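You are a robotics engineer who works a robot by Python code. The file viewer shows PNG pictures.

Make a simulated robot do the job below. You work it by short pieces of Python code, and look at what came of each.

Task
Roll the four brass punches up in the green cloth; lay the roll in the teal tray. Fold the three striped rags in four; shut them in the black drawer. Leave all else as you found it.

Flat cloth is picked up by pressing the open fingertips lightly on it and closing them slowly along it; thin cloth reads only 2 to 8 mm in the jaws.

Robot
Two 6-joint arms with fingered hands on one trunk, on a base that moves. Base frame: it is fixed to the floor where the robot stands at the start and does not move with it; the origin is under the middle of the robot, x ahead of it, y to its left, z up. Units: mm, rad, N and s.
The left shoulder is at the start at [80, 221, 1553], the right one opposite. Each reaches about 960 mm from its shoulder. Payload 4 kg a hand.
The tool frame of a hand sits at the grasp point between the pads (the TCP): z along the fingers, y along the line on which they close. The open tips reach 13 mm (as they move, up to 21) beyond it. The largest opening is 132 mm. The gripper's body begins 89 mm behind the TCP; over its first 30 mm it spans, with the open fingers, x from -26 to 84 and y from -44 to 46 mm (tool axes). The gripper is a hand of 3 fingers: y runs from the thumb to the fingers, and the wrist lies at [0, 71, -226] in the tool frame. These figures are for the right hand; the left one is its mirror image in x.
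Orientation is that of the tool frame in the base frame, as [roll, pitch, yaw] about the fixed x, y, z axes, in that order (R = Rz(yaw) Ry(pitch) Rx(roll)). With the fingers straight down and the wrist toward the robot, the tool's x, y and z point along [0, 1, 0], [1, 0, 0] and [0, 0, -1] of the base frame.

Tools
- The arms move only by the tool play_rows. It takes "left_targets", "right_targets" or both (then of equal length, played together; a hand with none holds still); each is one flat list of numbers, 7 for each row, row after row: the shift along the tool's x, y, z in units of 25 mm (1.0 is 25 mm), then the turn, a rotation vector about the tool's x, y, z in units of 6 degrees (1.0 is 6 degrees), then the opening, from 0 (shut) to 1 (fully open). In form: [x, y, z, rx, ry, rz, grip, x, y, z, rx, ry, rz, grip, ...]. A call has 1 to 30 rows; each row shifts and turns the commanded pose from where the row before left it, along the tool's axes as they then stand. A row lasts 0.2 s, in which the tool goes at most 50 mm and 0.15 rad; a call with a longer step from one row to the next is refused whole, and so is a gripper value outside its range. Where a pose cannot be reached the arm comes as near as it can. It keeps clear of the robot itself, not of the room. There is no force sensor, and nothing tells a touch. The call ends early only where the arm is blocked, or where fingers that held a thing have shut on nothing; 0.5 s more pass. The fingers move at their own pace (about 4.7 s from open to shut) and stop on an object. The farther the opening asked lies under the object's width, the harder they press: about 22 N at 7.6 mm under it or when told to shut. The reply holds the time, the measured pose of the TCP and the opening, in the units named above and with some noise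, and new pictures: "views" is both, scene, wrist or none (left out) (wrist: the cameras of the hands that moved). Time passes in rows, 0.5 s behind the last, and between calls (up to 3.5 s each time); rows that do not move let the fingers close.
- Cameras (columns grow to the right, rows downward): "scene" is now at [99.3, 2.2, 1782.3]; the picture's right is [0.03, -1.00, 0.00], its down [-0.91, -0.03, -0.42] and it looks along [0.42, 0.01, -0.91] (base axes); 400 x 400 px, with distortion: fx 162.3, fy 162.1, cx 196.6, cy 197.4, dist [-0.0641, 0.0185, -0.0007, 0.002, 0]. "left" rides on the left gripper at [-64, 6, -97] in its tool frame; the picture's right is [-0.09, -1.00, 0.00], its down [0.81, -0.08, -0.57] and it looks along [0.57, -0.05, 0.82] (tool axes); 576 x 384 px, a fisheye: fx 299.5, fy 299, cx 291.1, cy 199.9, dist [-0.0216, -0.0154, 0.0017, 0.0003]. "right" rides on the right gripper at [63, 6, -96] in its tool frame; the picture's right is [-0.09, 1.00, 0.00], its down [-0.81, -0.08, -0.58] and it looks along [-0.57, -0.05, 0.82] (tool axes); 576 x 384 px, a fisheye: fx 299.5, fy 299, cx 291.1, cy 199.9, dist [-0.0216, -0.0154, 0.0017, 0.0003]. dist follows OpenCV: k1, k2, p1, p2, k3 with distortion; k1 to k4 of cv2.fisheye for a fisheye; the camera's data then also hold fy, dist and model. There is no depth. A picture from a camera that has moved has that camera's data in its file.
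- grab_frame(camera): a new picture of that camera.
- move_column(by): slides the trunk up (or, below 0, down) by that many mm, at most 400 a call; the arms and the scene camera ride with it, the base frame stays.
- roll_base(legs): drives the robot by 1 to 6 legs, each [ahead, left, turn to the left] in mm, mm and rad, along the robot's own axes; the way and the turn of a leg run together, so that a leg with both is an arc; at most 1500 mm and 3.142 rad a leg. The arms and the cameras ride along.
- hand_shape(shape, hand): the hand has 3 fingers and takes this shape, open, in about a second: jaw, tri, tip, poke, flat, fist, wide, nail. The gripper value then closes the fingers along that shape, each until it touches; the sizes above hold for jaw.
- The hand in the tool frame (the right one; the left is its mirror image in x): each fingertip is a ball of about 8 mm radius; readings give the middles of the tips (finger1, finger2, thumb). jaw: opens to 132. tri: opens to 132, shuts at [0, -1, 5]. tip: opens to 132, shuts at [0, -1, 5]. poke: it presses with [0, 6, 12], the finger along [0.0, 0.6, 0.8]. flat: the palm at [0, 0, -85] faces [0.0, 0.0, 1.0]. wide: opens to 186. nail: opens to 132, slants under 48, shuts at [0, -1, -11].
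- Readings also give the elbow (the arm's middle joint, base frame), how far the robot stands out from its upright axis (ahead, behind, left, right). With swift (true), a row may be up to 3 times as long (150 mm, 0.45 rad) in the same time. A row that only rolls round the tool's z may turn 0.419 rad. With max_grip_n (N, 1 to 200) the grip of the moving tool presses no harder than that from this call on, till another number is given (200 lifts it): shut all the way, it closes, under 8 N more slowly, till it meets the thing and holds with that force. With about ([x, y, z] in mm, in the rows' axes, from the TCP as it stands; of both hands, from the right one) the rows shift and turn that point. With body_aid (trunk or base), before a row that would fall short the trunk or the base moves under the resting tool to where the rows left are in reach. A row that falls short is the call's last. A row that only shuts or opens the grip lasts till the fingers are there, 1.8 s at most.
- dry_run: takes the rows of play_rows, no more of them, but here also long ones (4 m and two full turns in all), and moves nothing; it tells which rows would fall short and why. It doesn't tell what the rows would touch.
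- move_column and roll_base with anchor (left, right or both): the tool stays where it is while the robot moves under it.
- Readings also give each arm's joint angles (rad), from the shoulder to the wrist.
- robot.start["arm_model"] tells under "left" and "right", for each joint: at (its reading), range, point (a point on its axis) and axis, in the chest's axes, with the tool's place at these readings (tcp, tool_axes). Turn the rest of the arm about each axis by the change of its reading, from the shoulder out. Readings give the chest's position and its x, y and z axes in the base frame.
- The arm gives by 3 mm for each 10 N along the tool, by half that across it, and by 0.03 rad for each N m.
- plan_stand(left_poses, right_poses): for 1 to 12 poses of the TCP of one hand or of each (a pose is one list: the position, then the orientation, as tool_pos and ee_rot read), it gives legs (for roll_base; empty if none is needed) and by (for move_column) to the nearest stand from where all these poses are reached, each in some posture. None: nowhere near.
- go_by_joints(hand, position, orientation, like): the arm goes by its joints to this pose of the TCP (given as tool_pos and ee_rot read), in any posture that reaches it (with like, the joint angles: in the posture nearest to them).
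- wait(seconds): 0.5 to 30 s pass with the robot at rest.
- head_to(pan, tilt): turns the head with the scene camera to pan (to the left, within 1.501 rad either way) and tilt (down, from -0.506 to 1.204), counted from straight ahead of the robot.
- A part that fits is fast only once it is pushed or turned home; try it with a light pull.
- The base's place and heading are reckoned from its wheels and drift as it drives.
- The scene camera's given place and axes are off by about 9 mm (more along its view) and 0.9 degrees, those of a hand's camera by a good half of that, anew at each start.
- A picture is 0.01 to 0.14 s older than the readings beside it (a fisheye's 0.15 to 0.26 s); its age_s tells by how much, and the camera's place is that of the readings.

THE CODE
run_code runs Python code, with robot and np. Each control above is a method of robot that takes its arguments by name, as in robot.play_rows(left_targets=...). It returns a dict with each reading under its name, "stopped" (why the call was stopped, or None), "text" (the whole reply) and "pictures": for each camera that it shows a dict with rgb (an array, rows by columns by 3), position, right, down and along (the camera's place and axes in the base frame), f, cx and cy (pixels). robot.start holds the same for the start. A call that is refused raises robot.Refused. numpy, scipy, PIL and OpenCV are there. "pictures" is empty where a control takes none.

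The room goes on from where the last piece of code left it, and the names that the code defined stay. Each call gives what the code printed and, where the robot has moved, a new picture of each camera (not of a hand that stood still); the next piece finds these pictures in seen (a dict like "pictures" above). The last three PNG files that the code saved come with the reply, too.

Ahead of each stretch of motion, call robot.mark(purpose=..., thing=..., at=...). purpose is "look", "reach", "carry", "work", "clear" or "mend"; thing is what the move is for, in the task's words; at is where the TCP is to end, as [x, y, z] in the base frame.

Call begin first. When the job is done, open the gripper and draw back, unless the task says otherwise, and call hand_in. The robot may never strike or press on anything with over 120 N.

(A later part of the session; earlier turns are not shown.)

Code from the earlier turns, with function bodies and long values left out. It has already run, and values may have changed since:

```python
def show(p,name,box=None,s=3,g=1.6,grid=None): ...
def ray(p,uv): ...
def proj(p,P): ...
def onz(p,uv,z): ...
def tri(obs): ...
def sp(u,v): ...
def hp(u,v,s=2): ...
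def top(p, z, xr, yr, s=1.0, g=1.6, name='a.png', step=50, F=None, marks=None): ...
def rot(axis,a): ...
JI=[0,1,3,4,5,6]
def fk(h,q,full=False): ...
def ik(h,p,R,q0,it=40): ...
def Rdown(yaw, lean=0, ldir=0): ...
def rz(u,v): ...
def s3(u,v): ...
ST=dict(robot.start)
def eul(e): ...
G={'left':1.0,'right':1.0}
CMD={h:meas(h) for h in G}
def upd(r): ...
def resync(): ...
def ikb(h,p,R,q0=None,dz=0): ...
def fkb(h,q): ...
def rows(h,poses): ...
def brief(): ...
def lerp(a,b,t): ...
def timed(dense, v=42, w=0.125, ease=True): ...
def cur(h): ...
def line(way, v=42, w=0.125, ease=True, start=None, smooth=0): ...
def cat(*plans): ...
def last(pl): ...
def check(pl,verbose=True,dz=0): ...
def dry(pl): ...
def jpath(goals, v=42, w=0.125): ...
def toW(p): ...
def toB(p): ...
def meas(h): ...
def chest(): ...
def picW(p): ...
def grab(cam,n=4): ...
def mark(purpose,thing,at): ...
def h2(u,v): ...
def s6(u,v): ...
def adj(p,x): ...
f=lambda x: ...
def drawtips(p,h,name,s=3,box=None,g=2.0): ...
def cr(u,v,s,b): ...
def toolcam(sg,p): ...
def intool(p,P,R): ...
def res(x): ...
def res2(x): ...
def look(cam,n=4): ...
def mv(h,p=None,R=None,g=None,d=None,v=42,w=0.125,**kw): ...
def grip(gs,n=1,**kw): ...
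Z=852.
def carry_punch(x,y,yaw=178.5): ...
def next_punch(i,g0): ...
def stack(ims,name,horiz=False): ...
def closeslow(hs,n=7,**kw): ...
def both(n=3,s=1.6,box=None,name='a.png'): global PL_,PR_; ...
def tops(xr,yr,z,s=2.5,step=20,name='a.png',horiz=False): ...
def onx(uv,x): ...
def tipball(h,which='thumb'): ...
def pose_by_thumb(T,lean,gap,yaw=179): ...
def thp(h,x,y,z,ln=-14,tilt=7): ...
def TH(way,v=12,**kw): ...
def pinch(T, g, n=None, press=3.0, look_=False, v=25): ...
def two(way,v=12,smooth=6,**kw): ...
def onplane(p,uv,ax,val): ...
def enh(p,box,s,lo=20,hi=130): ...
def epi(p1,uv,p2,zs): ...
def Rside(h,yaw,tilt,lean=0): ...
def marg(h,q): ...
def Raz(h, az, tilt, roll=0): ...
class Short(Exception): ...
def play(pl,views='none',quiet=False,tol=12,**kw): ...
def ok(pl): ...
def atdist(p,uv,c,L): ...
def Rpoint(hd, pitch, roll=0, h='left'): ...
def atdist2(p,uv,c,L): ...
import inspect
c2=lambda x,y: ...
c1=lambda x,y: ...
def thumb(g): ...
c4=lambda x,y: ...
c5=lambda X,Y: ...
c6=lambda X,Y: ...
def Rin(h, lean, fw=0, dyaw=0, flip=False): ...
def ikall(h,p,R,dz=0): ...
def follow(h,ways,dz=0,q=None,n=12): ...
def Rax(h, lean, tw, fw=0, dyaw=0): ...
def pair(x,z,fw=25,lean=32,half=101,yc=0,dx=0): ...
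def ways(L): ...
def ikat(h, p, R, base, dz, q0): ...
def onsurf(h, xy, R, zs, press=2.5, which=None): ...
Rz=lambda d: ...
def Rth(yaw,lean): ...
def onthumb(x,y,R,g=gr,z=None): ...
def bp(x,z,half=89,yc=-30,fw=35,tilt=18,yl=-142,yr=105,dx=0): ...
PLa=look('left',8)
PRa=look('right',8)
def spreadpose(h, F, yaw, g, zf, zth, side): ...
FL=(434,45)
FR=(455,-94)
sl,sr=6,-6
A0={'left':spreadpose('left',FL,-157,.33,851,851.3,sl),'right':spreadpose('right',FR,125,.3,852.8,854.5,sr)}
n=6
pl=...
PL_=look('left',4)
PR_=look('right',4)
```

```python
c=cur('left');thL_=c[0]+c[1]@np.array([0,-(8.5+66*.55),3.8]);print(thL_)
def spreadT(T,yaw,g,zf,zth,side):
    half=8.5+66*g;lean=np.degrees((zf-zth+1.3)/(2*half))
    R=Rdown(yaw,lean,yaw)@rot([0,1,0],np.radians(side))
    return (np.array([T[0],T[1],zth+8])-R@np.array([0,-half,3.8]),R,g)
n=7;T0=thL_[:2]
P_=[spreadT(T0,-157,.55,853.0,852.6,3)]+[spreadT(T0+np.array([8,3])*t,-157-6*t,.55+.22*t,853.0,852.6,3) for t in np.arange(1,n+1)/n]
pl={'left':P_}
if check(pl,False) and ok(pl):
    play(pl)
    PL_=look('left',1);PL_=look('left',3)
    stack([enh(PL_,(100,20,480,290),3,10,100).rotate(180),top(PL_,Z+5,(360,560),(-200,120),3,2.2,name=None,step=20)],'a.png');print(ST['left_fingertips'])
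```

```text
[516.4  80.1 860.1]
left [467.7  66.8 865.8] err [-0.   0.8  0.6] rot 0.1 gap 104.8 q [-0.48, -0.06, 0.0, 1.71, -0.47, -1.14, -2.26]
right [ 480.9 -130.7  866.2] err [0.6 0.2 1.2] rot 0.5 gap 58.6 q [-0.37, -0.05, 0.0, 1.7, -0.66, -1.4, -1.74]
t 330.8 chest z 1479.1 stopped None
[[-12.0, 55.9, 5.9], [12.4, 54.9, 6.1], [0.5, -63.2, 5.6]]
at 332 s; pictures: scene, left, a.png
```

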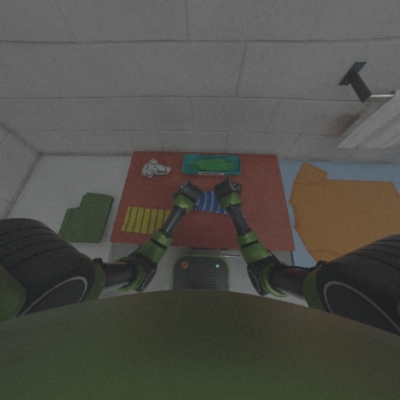

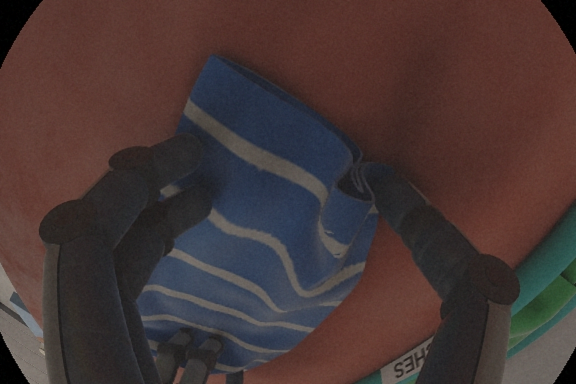

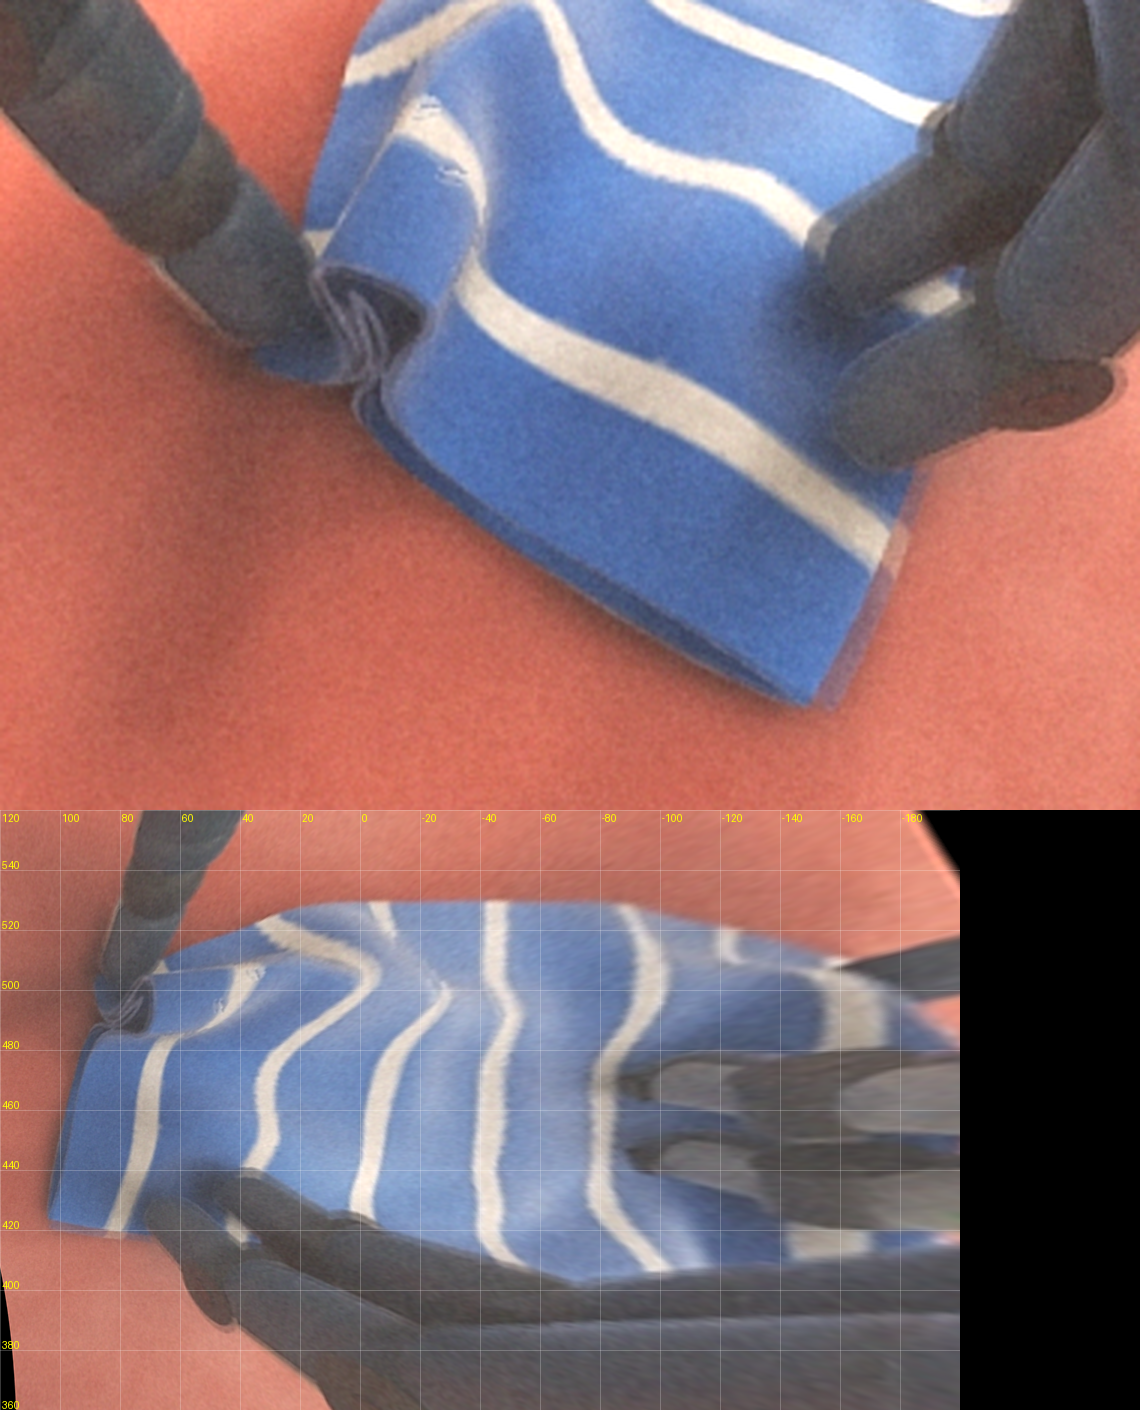

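```python
pl=line({'left':[(CMD['left'][0]+[0,4,12],CMD['left'][1],G['left']),(CMD['left'][0]+[5,25,55],Rside('left',-150,10,8),.7)],'right':[(CMD['right'][0]+[0,-3,12],CMD['right'][1],G['right']),(CMD['right'][0]+[0,-20,55],Rside('right',115,10,6),.6)]},v=20,smooth=5)
if check(pl,False) and ok(pl):
    mark('clear','blue striped rag',last(pl)['left'][0])
    play(pl)
    PL_=look('left',4);PR_=look('right',4)
    stack([enh(PL_,(60,0,400,260),2.8,10,100).rotate(180),enh(PR_,(170,0,510,260),2.8,10,100).rotate(180)],'a.png',True)
    stack([top(PR_,Z+5,(360,560),(-200,120),3,2.2,name=None,step=20),top(PL_,Z+5,(360,560),(-200,120),3,2.2,name=None,step=20)],'b.png')
```

```text
left [472.7  91.9 920.7] err [-0.   0.9  0.5] rot 0.1 gap 93.0 q [-0.41, -0.14, 0.0, 1.93, -0.49, -1.21, -2.08]
right [ 480.6 -150.7  919.3] err [ 0.4  0.3 -0.7] rot 0.1 gap 79.3 q [-0.26, -0.06, 0.0, 1.87, -0.55, -1.55, -1.74]
t 333.3 chest z 1479.0 stopped None
at 333 s; pictures: scene, right, left, a.png, b.png
```

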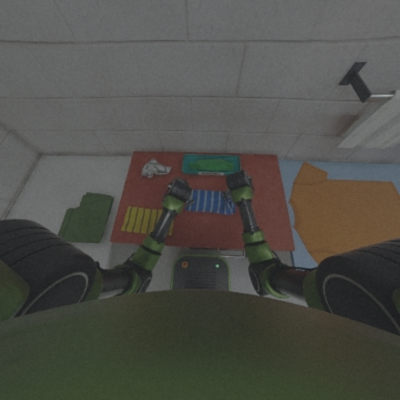

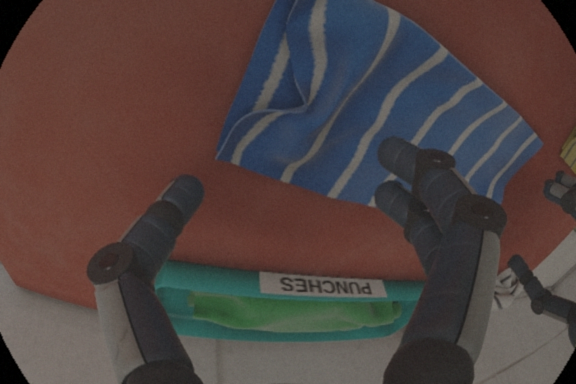

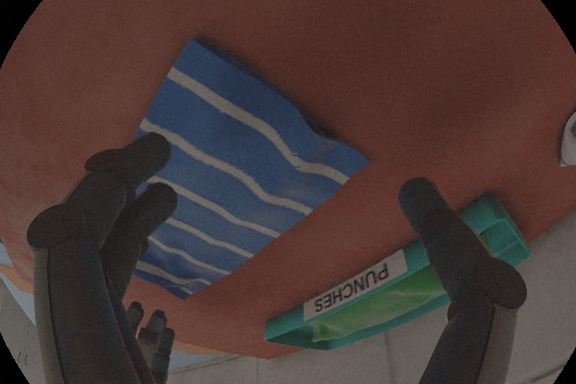

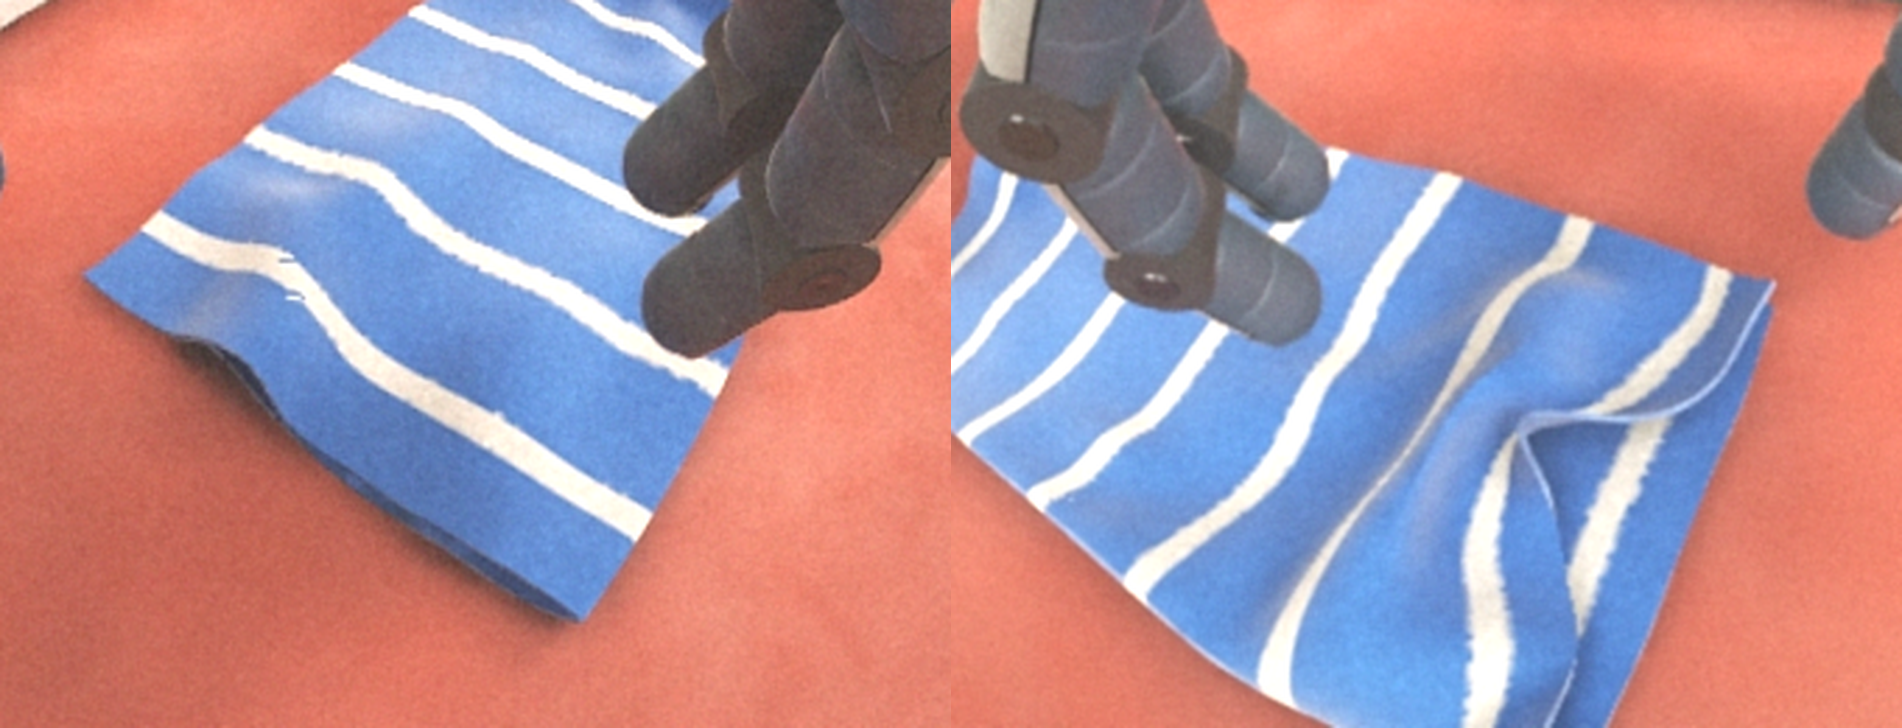

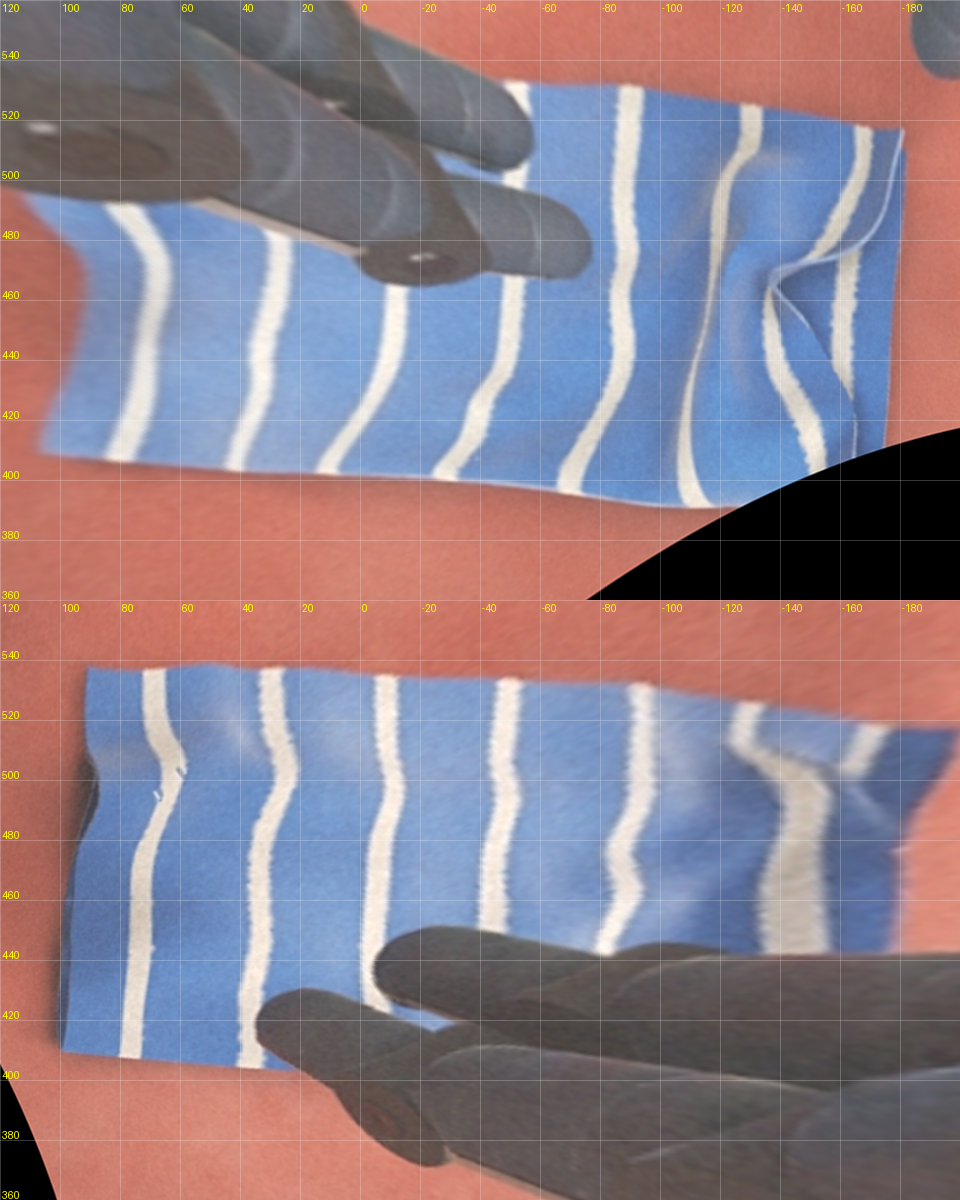

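```python
Rs=Rdown(86,0.6,86);Rs2=Rdown(90,0.6,90);zs=852.2+8+4.8
Wr=[([470,-75,905],Rside('right',95,3,3),.8),([464,-42,884],Rs,.8),([464,-42,zs],Rs,.8)]
Rw=Rside('left',-115,3,14)
Wl=[([520,170,960],Rside('left',-138,8,12),.6),([580,250,990],Rside('left',-125,5,14),.55),([625,300,1005],Rw,.5)]
pl=line({'right':Wr[:2],'left':Wl[:2]},v=28,smooth=6)
pl=cat(pl,line({'right':Wr[2:],'left':Wl[2:]},v=22,start=last(pl)))
pl['right'][-3:]=[(np.array([464,-42,z]),Rs,.8) for z in (zs+9,zs+3,zs)]
pl2=line({'right':[([335,-300,zs],Rs2,.8)]},v=28,start=last(pl))
pl3=line({'right':[([335,-300,zs+15],Rs2,.8),([380,-250,935],Rside('right',105,8,16),.6)]},v=25,start=last(pl2),smooth=5)
if check(pl) and ok(pl):
    mark('reach','blue striped rag; white striped rag',[464,-42,zs])
    play(pl)
    if check(cat(pl2,pl3)) and ok(cat(pl2,pl3)):
        mark('carry','blue striped rag aside',[335,-300,zs])
        play(cat(pl2,pl3))
    PL_=look('left',5);PS_=look('scene',6)
    stack([show(PL_,'a.png',None,2,1.8),top(PS_,Z+8,(220,800),(-480,480),1.2,1.6,name=None,step=50)],'a.png')
    top(PL_,Z+12,(580,790),(170,430),4,1.6,name='b.png',step=20)
```

```text
check right 14 rows margin 0.00 jump 0.11 bad [(8, 5), (9, 3)] qend [-0.56, 0.21, 0.0, 1.38, -0.59, -1.97, -1.07]
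check left 14 rows margin 0.61 jump 0.05 bad [] qend [0.05, 0.26, 0.0, 1.7, -0.56, -1.4, -2.02]
at 333 s; pictures: none, as the robot has not moved
```

```python
Rs=rot([0,1,0],-np.radians(3))@Rdown(102,0.0,102);Rs2=Rz(4)@Rs
print((np.array([[12,61,5.3],[-12,61,5],[0,-61,4]])@Rs.T)[:,2])
zs=852.2+8+4.7
Wr=[([470,-75,905],Rside('right',106,3,6),.8),([464,-42,884],Rs,.8),([464,-42,zs],Rs,.8)]
pl=line({'right':Wr[:2],'left':Wl[:2]},v=28,smooth=6)
pl=cat(pl,line({'right':Wr[2:],'left':Wl[2:]},v=22,start=last(pl)))
n_=len(pl['right']);pl['right'][-3:]=[(np.array([464,-42,z]),Rs,.8) for z in (zs+7,zs+2.5,zs)]
pl2=line({'right':[([335,-300,zs],Rs2,.8)]},v=28,start=last(pl))
pl3=line({'right':[([335,-300,zs+15],Rs2,.8),([380,-250,935],Rside('right',110,8,16),.6)]},v=25,start=last(pl2),smooth=5)
if check(pl) and ok(pl) and check(cat({'right':pl['right']},cat(pl2,pl3))):
    mark('reach','blue striped rag; white striped rag',[464,-42,zs])
    play(pl)
    if ok(cat(pl2,pl3)):
        mark('carry','blue striped rag aside',[335,-300,zs])
        play(cat(pl2,pl3))
    PL_=look('left',5);PS_=look('scene',6)
    stack([show(PL_,'a.png',None,2,1.8),top(PS_,Z+8,(220,800),(-480,480),1.2,1.6,name=None,step=50)],'a.png')
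    top(PL_,Z+12,(580,790),(170,430),4,1.6,name='b.png',step=20)
```

```text
[-6.6 -5.  -3.3]
check right 14 rows margin 0.15 jump 0.09 bad [] qend [-0.6, 0.14, 0.0, 1.47, -0.69, -1.82, -1.26]
check left 14 rows margin 0.61 jump 0.05 bad [] qend [0.05, 0.26, 0.0, 1.7, -0.56, -1.4, -2.02]
check right 32 rows margin 0.15 jump 0.10 bad [] qend [-0.02, -0.45, 0.0, 2.21, -0.56, -1.31, -1.75]
left [ 623.9  301.1 1005.1] err [-1.1  1.1  0.1] rot 0.3 gap 65.4 q [0.05, 0.25, 0.0, 1.72, -0.55, -1.4, -2.04]
right [465.3 -41.5 865.3] err [1.3 0.5 0.4] rot 0.6 gap 107.5 q [-0.6, 0.14, 0.0, 1.48, -0.68, -1.82, -1.26]
t 337.2 chest z 1479.0 stopped None
left [ 623.9  300.8 1005.4] err [-1.1  0.8  0.4] rot 0.3 gap 65.4 q [0.05, 0.25, 0.0, 1.72, -0.55, -1.4, -2.04]
right [ 380.5 -249.4  934.3] err [ 0.5  0.6 -0.7] rot 0.5 gap 80.0 q [-0.02, -0.45, 0.0, 2.21, -0.56, -1.31, -1.74]
t 341.4 chest z 1479.0 stopped None
at 341 s; pictures: scene, right, left, a.png, b.png
```

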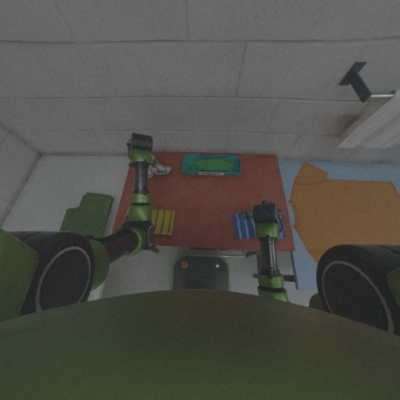

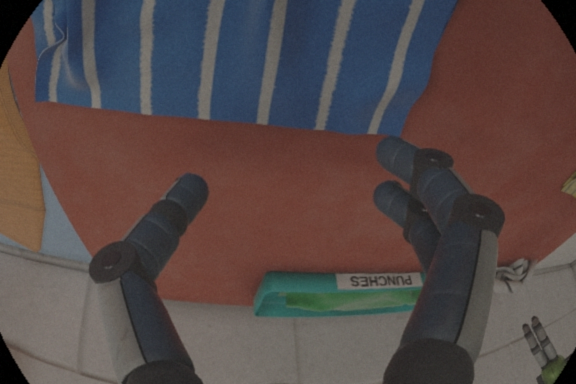

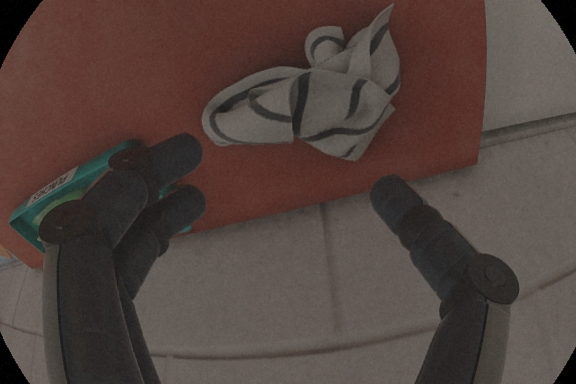

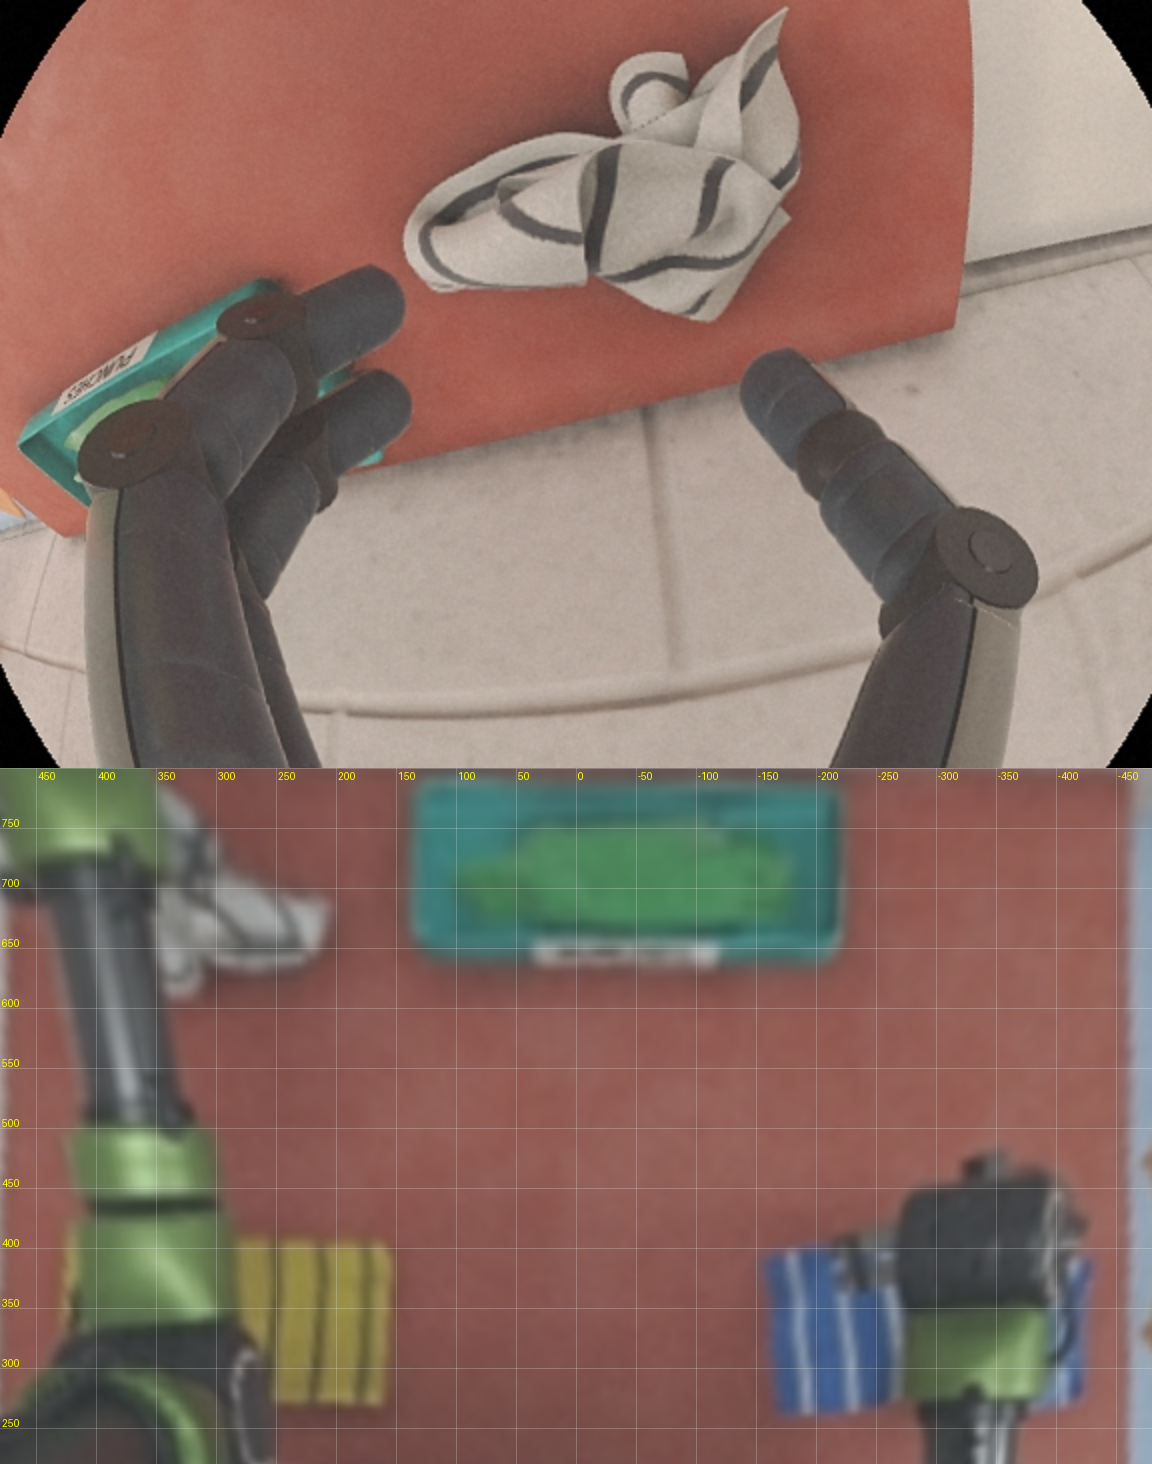

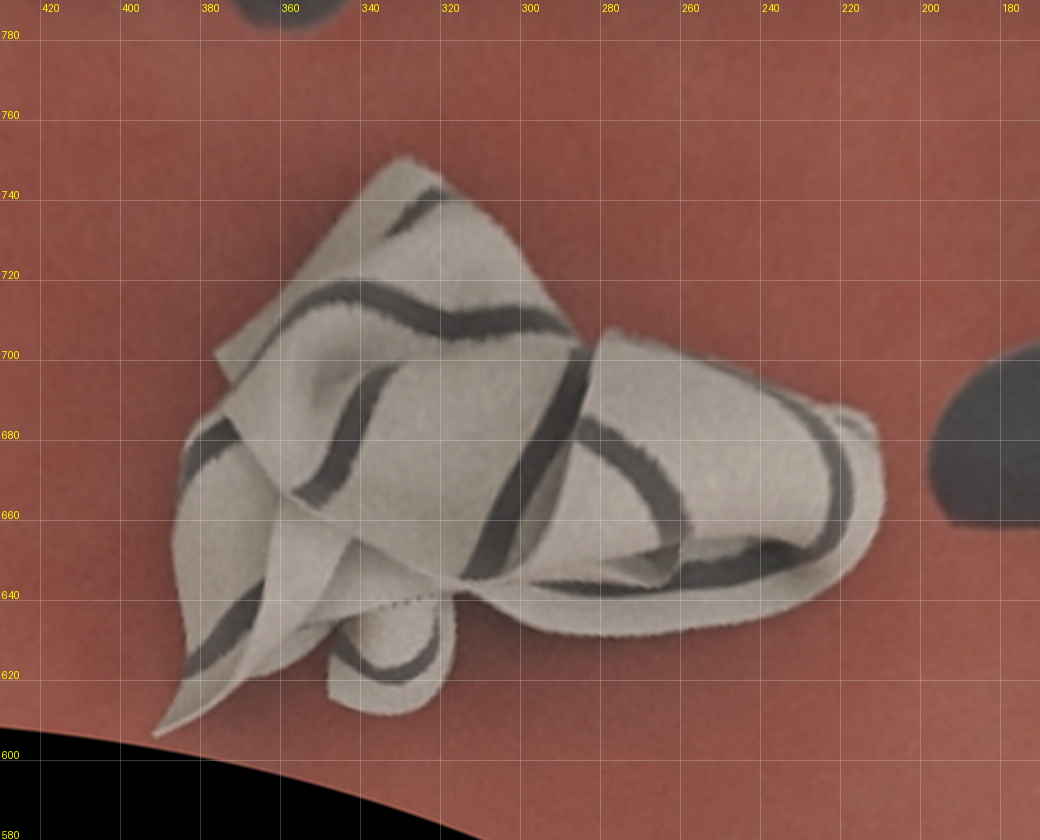

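```python
PW1=look('left',10);PRw=look('right',10)
stack([enh(PW1,(270,0,420,170),6.5,20,130).rotate(180),enh(PRw,(480,245,545,305),12,20,130).rotate(180)],'a.png',True)
print(PW1['position'])
for z in (856,870,880,890): print(z,onz(PW1,[(393.5,4),(342,27),(396,109),(293,143)],z).round().tolist())
stack([enh(PLa,(515,85,576,185),9,20,130).rotate(180),enh(PRa,(490,220,576,300),9,20,130).rotate(180)],'b.png',True)
```

```text
[ 545.1  327.7 1081.3]
856 [[609.0, 394.0, 856.0], [619.0, 350.0, 856.0], [708.0, 379.0, 856.0], [715.0, 277.0, 856.0]]
870 [[605.0, 390.0, 870.0], [614.0, 348.0, 870.0], [698.0, 376.0, 870.0], [705.0, 280.0, 870.0]]
880 [[602.0, 387.0, 880.0], [611.0, 347.0, 880.0], [691.0, 374.0, 880.0], [697.0, 282.0, 880.0]]
890 [[599.0, 384.0, 890.0], [608.0, 346.0, 890.0], [683.0, 371.0, 890.0], [690.0, 284.0, 890.0]]
at 341 s; pictures: a.png, b.png
```

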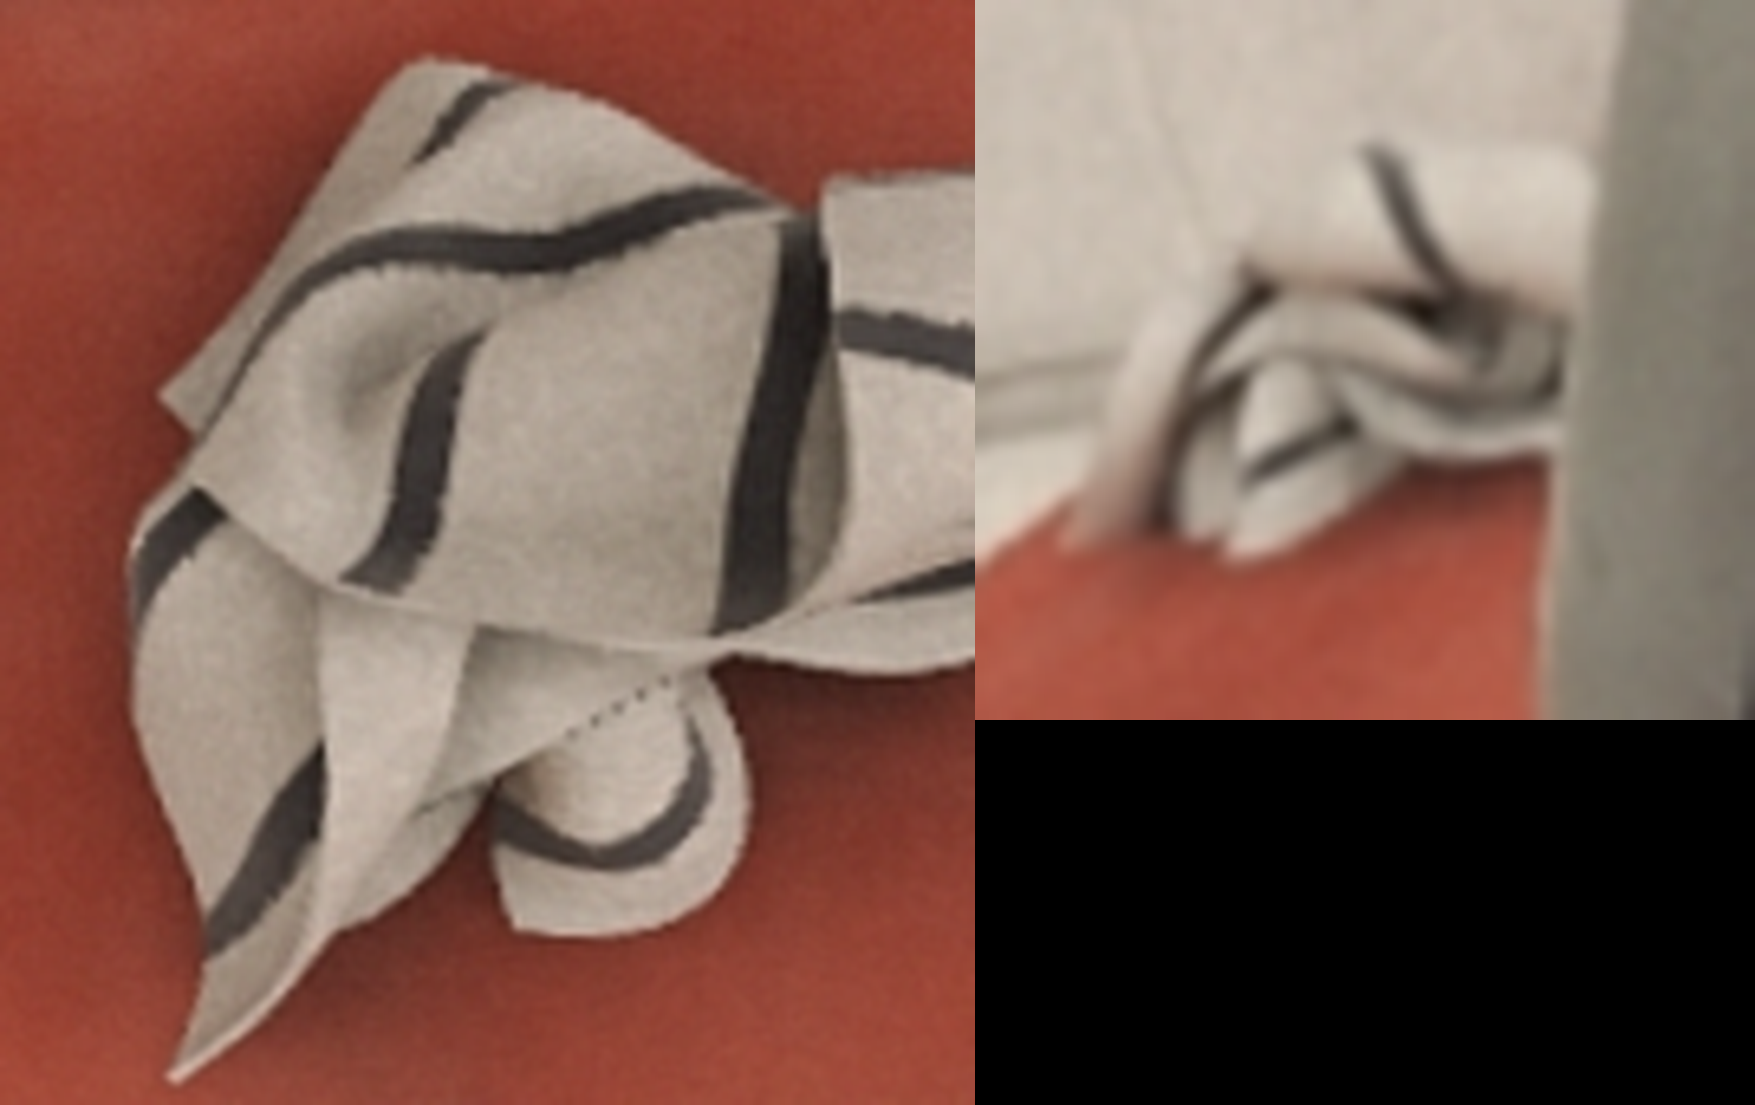

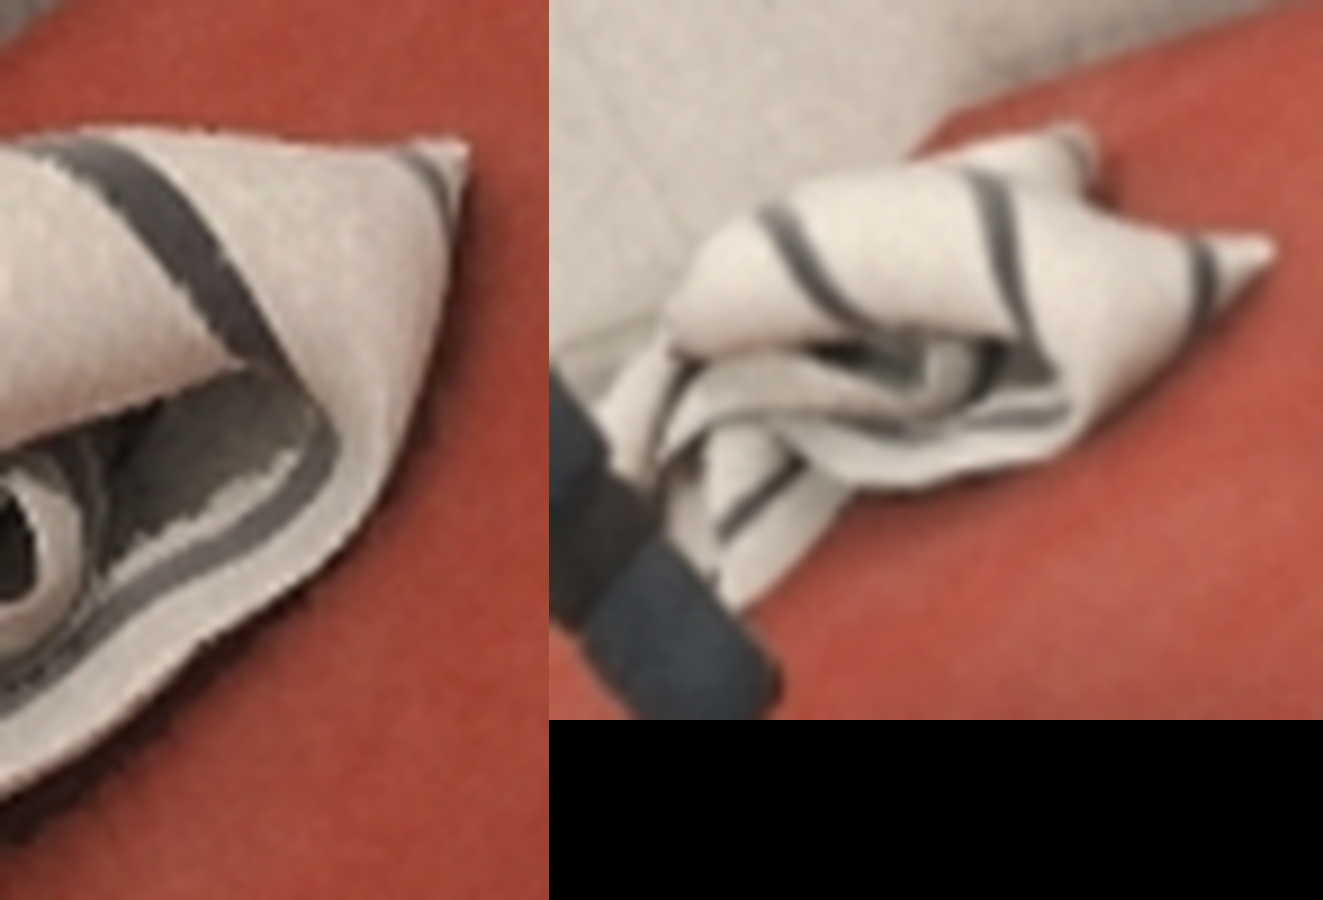

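```python
cw=lambda X,Y:(420-X/6.5,170-Y/6.5);cq=lambda X,Y:(545-(X-975)/12,305-Y/12)
print('tip',tri([(PW1,cw(170,1080)),(PRw,cq(1065,545))]))
print('W2',tri([(PW1,cw(515,930)),(PRw,cq(1228,555))]))
print('stripe on top',tri([(PW1,cw(750,632)),(PRw,cq(1380,150))]),tri([(PW1,cw(375,588)),(PRw,cq(1245,268))]))
for XY in [(330,930),(325,760),(320,600),(210,930),(135,700),(430,810),(470,630)]:
    print(XY,[np.round(onz(PW1,[cw(*XY)],z)[0][:2]).tolist() for z in (856,870,885,900)])
for P_ in ([620,370,856],[620,370,880],[640,360,890],[640,385,856],[650,380,895]):
    u=proj(PRw,np.array([P_],float))[0];print(P_,round(975+(545-u[0])*12),round((305-u[1])*12))
```

```text
tip (array([606.2, 391.9, 864.6]), [0.3, 0.3])
W2 (array([619.5, 349.2, 852.3]), [0.2, 0.2])
stripe on top (array([640.7, 306.4, 907.6]), [16.1, 16.1]) (array([645.5, 349.1, 899.5]), [0.1, 0.1])
(330, 930) [[624.0, 370.0], [619.0, 368.0], [614.0, 365.0], [609.0, 362.0]]
(325, 760) [[647.0, 366.0], [641.0, 363.0], [634.0, 361.0], [627.0, 358.0]]
(320, 600) [[670.0, 362.0], [662.0, 360.0], [654.0, 357.0], [645.0, 355.0]]
(210, 930) [[627.0, 385.0], [622.0, 382.0], [617.0, 378.0], [611.0, 374.0]]
(135, 700) [[661.0, 389.0], [654.0, 385.0], [646.0, 381.0], [639.0, 377.0]]
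(430, 810) [[637.0, 355.0], [631.0, 353.0], [625.0, 351.0], [619.0, 349.0]]
(470, 630) [[660.0, 344.0], [653.0, 343.0], [645.0, 342.0], [637.0, 340.0]]
[620, 370, 856] 1176 541
[620, 370, 880] 1136 432
[640, 360, 890] 1214 332
[640, 385, 856] 1211 494
[650, 380, 895] 1196 294
at 341 s; pictures: none, as the robot has not moved
```

```python
Rw2=Rpoint(-52,50,0);tw=np.array([618,378,876.]);prw=tw-Rw2[:,2]*48
print(np.round(Rw2,2),ikat('left',tw,Rw2,(0,0,0),0,ST['left_joint angles']))
pl=line({'left':[(prw,Rw2,.22)]},v=32,w=0.11)
if check(pl) and ok(pl):
    mark('reach','white striped rag, corner',tw)
    play(pl)
    PW2=look('left',5)
    print(proj(PW2,np.array([[606.2,391.9,864.6],tw,[619.5,349.2,852.3]])))
    stack([enh(PW2,(130,40,450,300),4,15,130).rotate(180)],'a.png',True)
```

```text
[[ 0.5 -0.8  0.4]
 [-0.6 -0.6 -0.5]
 [ 0.6  0.  -0.8]] (22, 0.0)
check left 8 rows margin 0.00 jump 0.22 bad [(7, 15)] qend [0.59, 0.19, 0.0, 1.4, 0.64, -0.84, -3.0]
at 341 s; pictures: none, as the robot has not moved
```

```python
for hd,pt,ro in [(-42,50,0),(-35,50,0),(-42,60,0),(-45,50,-15),(-45,50,-25),(-50,30,180),(-45,40,180)]:
    R=Rpoint(hd,pt,ro);print(hd,pt,ro,[(np.round(q,1).tolist(),round(float(marg('left',q)),2)) for q in ikall('left',tw,R)])
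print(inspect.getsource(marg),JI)
```

```text
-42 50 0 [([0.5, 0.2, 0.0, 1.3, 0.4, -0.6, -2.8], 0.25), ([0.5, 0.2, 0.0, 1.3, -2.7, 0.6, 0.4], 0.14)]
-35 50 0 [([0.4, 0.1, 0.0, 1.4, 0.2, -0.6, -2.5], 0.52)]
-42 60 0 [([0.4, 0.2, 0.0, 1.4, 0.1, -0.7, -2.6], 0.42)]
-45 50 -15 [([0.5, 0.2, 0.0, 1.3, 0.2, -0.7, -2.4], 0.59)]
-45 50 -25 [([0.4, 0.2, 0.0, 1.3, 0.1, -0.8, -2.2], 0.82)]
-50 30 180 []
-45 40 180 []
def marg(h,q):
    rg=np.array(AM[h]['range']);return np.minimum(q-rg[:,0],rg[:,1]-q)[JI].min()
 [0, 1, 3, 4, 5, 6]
at 341 s; pictures: none, as the robot has not moved
```

```python
Rw2=Rpoint(-46,50,-10);prw=tw-Rw2[:,2]*48
pl=line({'left':[(prw,Rw2,.22)]},v=32,w=0.11)
if check(pl) and ok(pl):
    mark('reach','white striped rag, corner',tw)
    play(pl)
    PW2=look('left',5)
    print(proj(PW2,np.array([[606.2,391.9,864.6],tw,[619.5,349.2,852.3]])))
    stack([enh(PW2,(130,40,450,300),4,15,130).rotate(180)],'a.png',True)
```

```text
check left 6 rows margin 0.38 jump 0.22 bad [] qend [0.54, 0.15, 0.0, 1.47, 0.35, -0.83, -2.62]
left [595.  401.6 913.1] err [-1.6  1.4  0.3] rot 0.2 gap 27.9 q [0.55, 0.14, 0.0, 1.49, 0.35, -0.84, -2.62]
right [ 380.6 -248.9  934.4] err [ 0.6  1.1 -0.6] rot 0.5 gap 80.1 q [-0.02, -0.45, 0.0, 2.21, -0.56, -1.31, -1.74]
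t 343.1 chest z 1479.0 stopped None
[[301.2 106.5]
 [287.6 141.5]
 [257.5 115.8]]
at 343 s; pictures: scene, left, a.png
```

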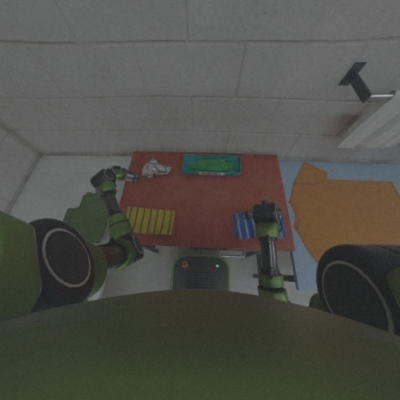

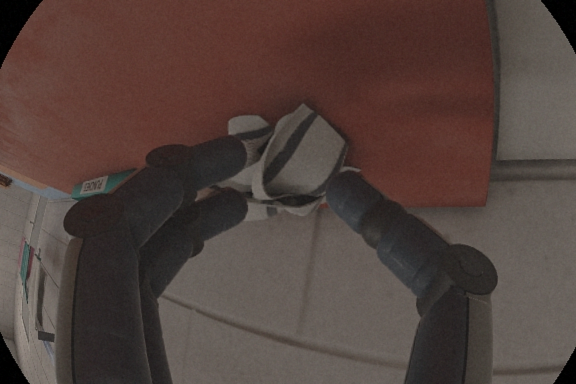

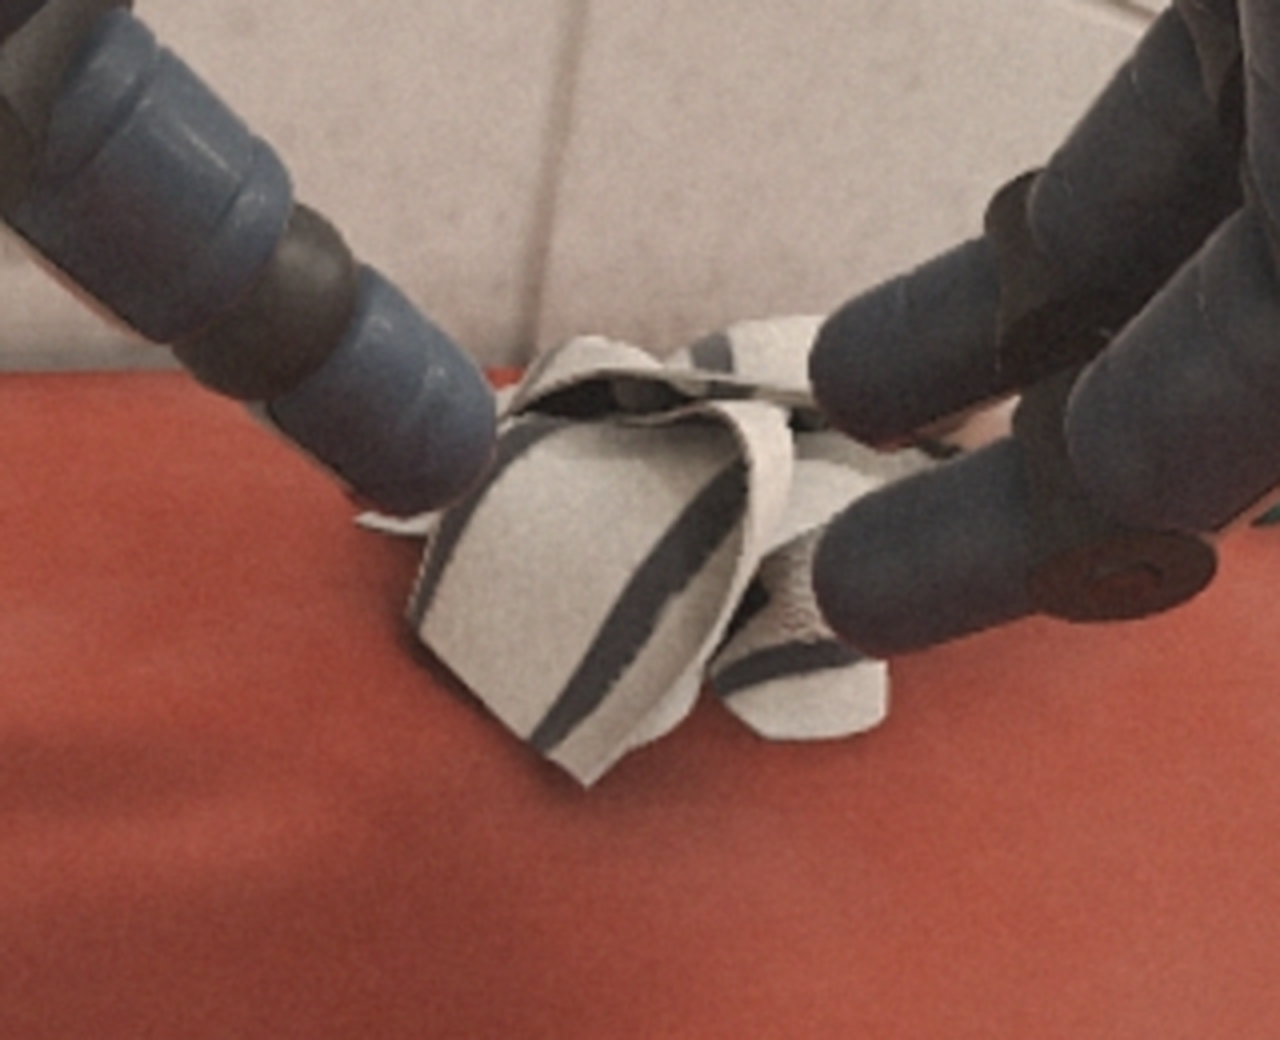

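```python
cx2=lambda X,Y:(450-X/4,300-Y/4)
for nm,a,b in [('tip',(170,1080),(588,788)),('stripe bottom',(208,945),(541,745)),('bottom edge far',(135,705),(420,632)),('stripe2 low',(138,595),(412,612)),('stripe up',(322,770),(742,480)),('top edge 1',(330,925),(725,625)),('top edge 2',(325,760),(748,490)),('top 3',(320,605),(700,405)),('W2',(515,930),(760,740))]:
    print(nm,tri([(PW1,cw(*a)),(PW2,cx2(*b))]))
# top edge by epipolar matching
E1=[(170,1080),(250,1030),(300,975),(330,920),(326,830),(325,760),(322,680),(320,605)]
E2=np.array([(588,788),(630,748),(680,690),(715,640),(740,580),(750,520),(750,460),(735,420),(705,402),(670,412)],float)
E2d=np.array([E2[i]*(1-t)+E2[i+1]*t for i in range(len(E2)-1) for t in np.linspace(0,1,15)])
for a in E1:
    best=min((tri([(PW1,cw(*a)),(PW2,cx2(*b))])[1][0],tuple(b)) for b in E2d);print(a,best,tri([(PW1,cw(*a)),(PW2,cx2(*best[1]))])[0])
```

```text
tip (array([606.9, 392.3, 862.3]), [0.2, 0.2])
stripe bottom (array([626.2, 386.3, 854.8]), [0.3, 0.3])
bottom edge far (array([660.9, 389.3, 855.1]), [0.1, 0.1])
stripe2 low (array([676.8, 385.3, 851.9]), [2.6, 2.6])
stripe up (array([628.1, 359.5, 893.1]), [1.0, 1.0])
top edge 1 (array([617.3, 366.2, 876.1]), [0.4, 0.4])
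top edge 2 (array([628.8, 358.5, 891.9]), [2.0, 2.0])
top 3 (array([645.1, 355. , 898.2]), [0.6, 0.6])
W2 (array([620.5, 349.5, 850.8]), [0.4, 0.4])
(170, 1080) (0.0, (np.float64(738.2142857142858), np.float64(584.2857142857143))) [598.2 383.2 893.4]
(250, 1030) (0.2, (np.float64(676.4285714285713), np.float64(694.1428571428571))) [608.7 379.2 872.2]
(300, 975) (0.1, (np.float64(676.4285714285713), np.float64(694.1428571428571))) [615.7 373.1 867. ]
(330, 920) (0.0, (np.float64(600.0), np.float64(776.5714285714286))) [629.8 372.4 843.8]
(326, 830) (0.1, (np.float64(750.0), np.float64(494.2857142857142))) [622.5 361.4 892.7]
(325, 760) (0.1, (np.float64(744.6428571428571), np.float64(445.71428571428567))) [628.2 358.9 897.5]
(322, 680) (0.0, (np.float64(724.2857142857143), np.float64(413.57142857142856))) [636.3 356.9 899.5]
(320, 605) (0.0, (np.float64(687.5), np.float64(407.0))) [646.4 355.6 897.1]
at 343 s; pictures: none, as the robot has not moved
```

```python
Rw3=Rpoint(-20,62,-3)
def upf(U,g,R=Rw3): return (np.array(U,float)-R@np.array([12,8.5+66*g,5]),R,g)
W=[upf((606,355,897),.22),upf((616,355,880),.22),upf((621,372,876),.22),upf((631,381,874),.22)]
for w in W: print(w[0],'lower finger',w[0]+Rw3@[-12,23,5],'thumb',w[0]+Rw3@[0,-23,4])
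pl=line({'left':W},v=13,w=0.12,smooth=4)
if check(pl) and ok(pl):
    play(pl)
    PW3=look('left',4)
    stack([enh(PW3,(130,40,450,300),4,15,130).rotate(180)],'a.png',True)
```

```text
[600.5 380.8 895.2] lower finger [585.7 361.1 885.7] thumb [609.1 402.1 891.1]
[610.5 380.8 878.2] lower finger [595.7 361.1 868.7] thumb [619.1 402.1 874.1]
[615.5 397.8 874.2] lower finger [600.7 378.1 864.7] thumb [624.1 419.1 870.1]
[625.5 406.8 872.2] lower finger [610.7 387.1 862.7] thumb [634.1 428.1 868.1]
check left 9 rows margin 0.48 jump 0.21 bad [] qend [0.34, 0.2, 0.0, 1.35, -0.4, -0.82, -1.87]
left [624.5 407.8 873. ] err [-1.   1.   0.8] rot 0.2 gap 28.3 q [0.35, 0.19, 0.0, 1.37, -0.39, -0.83, -1.88]
right [ 380.5 -249.   934.3] err [ 0.5  1.  -0.7] rot 0.5 gap 80.1 q [-0.02, -0.45, 0.0, 2.21, -0.56, -1.31, -1.74]
t 345.5 chest z 1479.0 stopped None
at 346 s; pictures: scene, left, a.png
```

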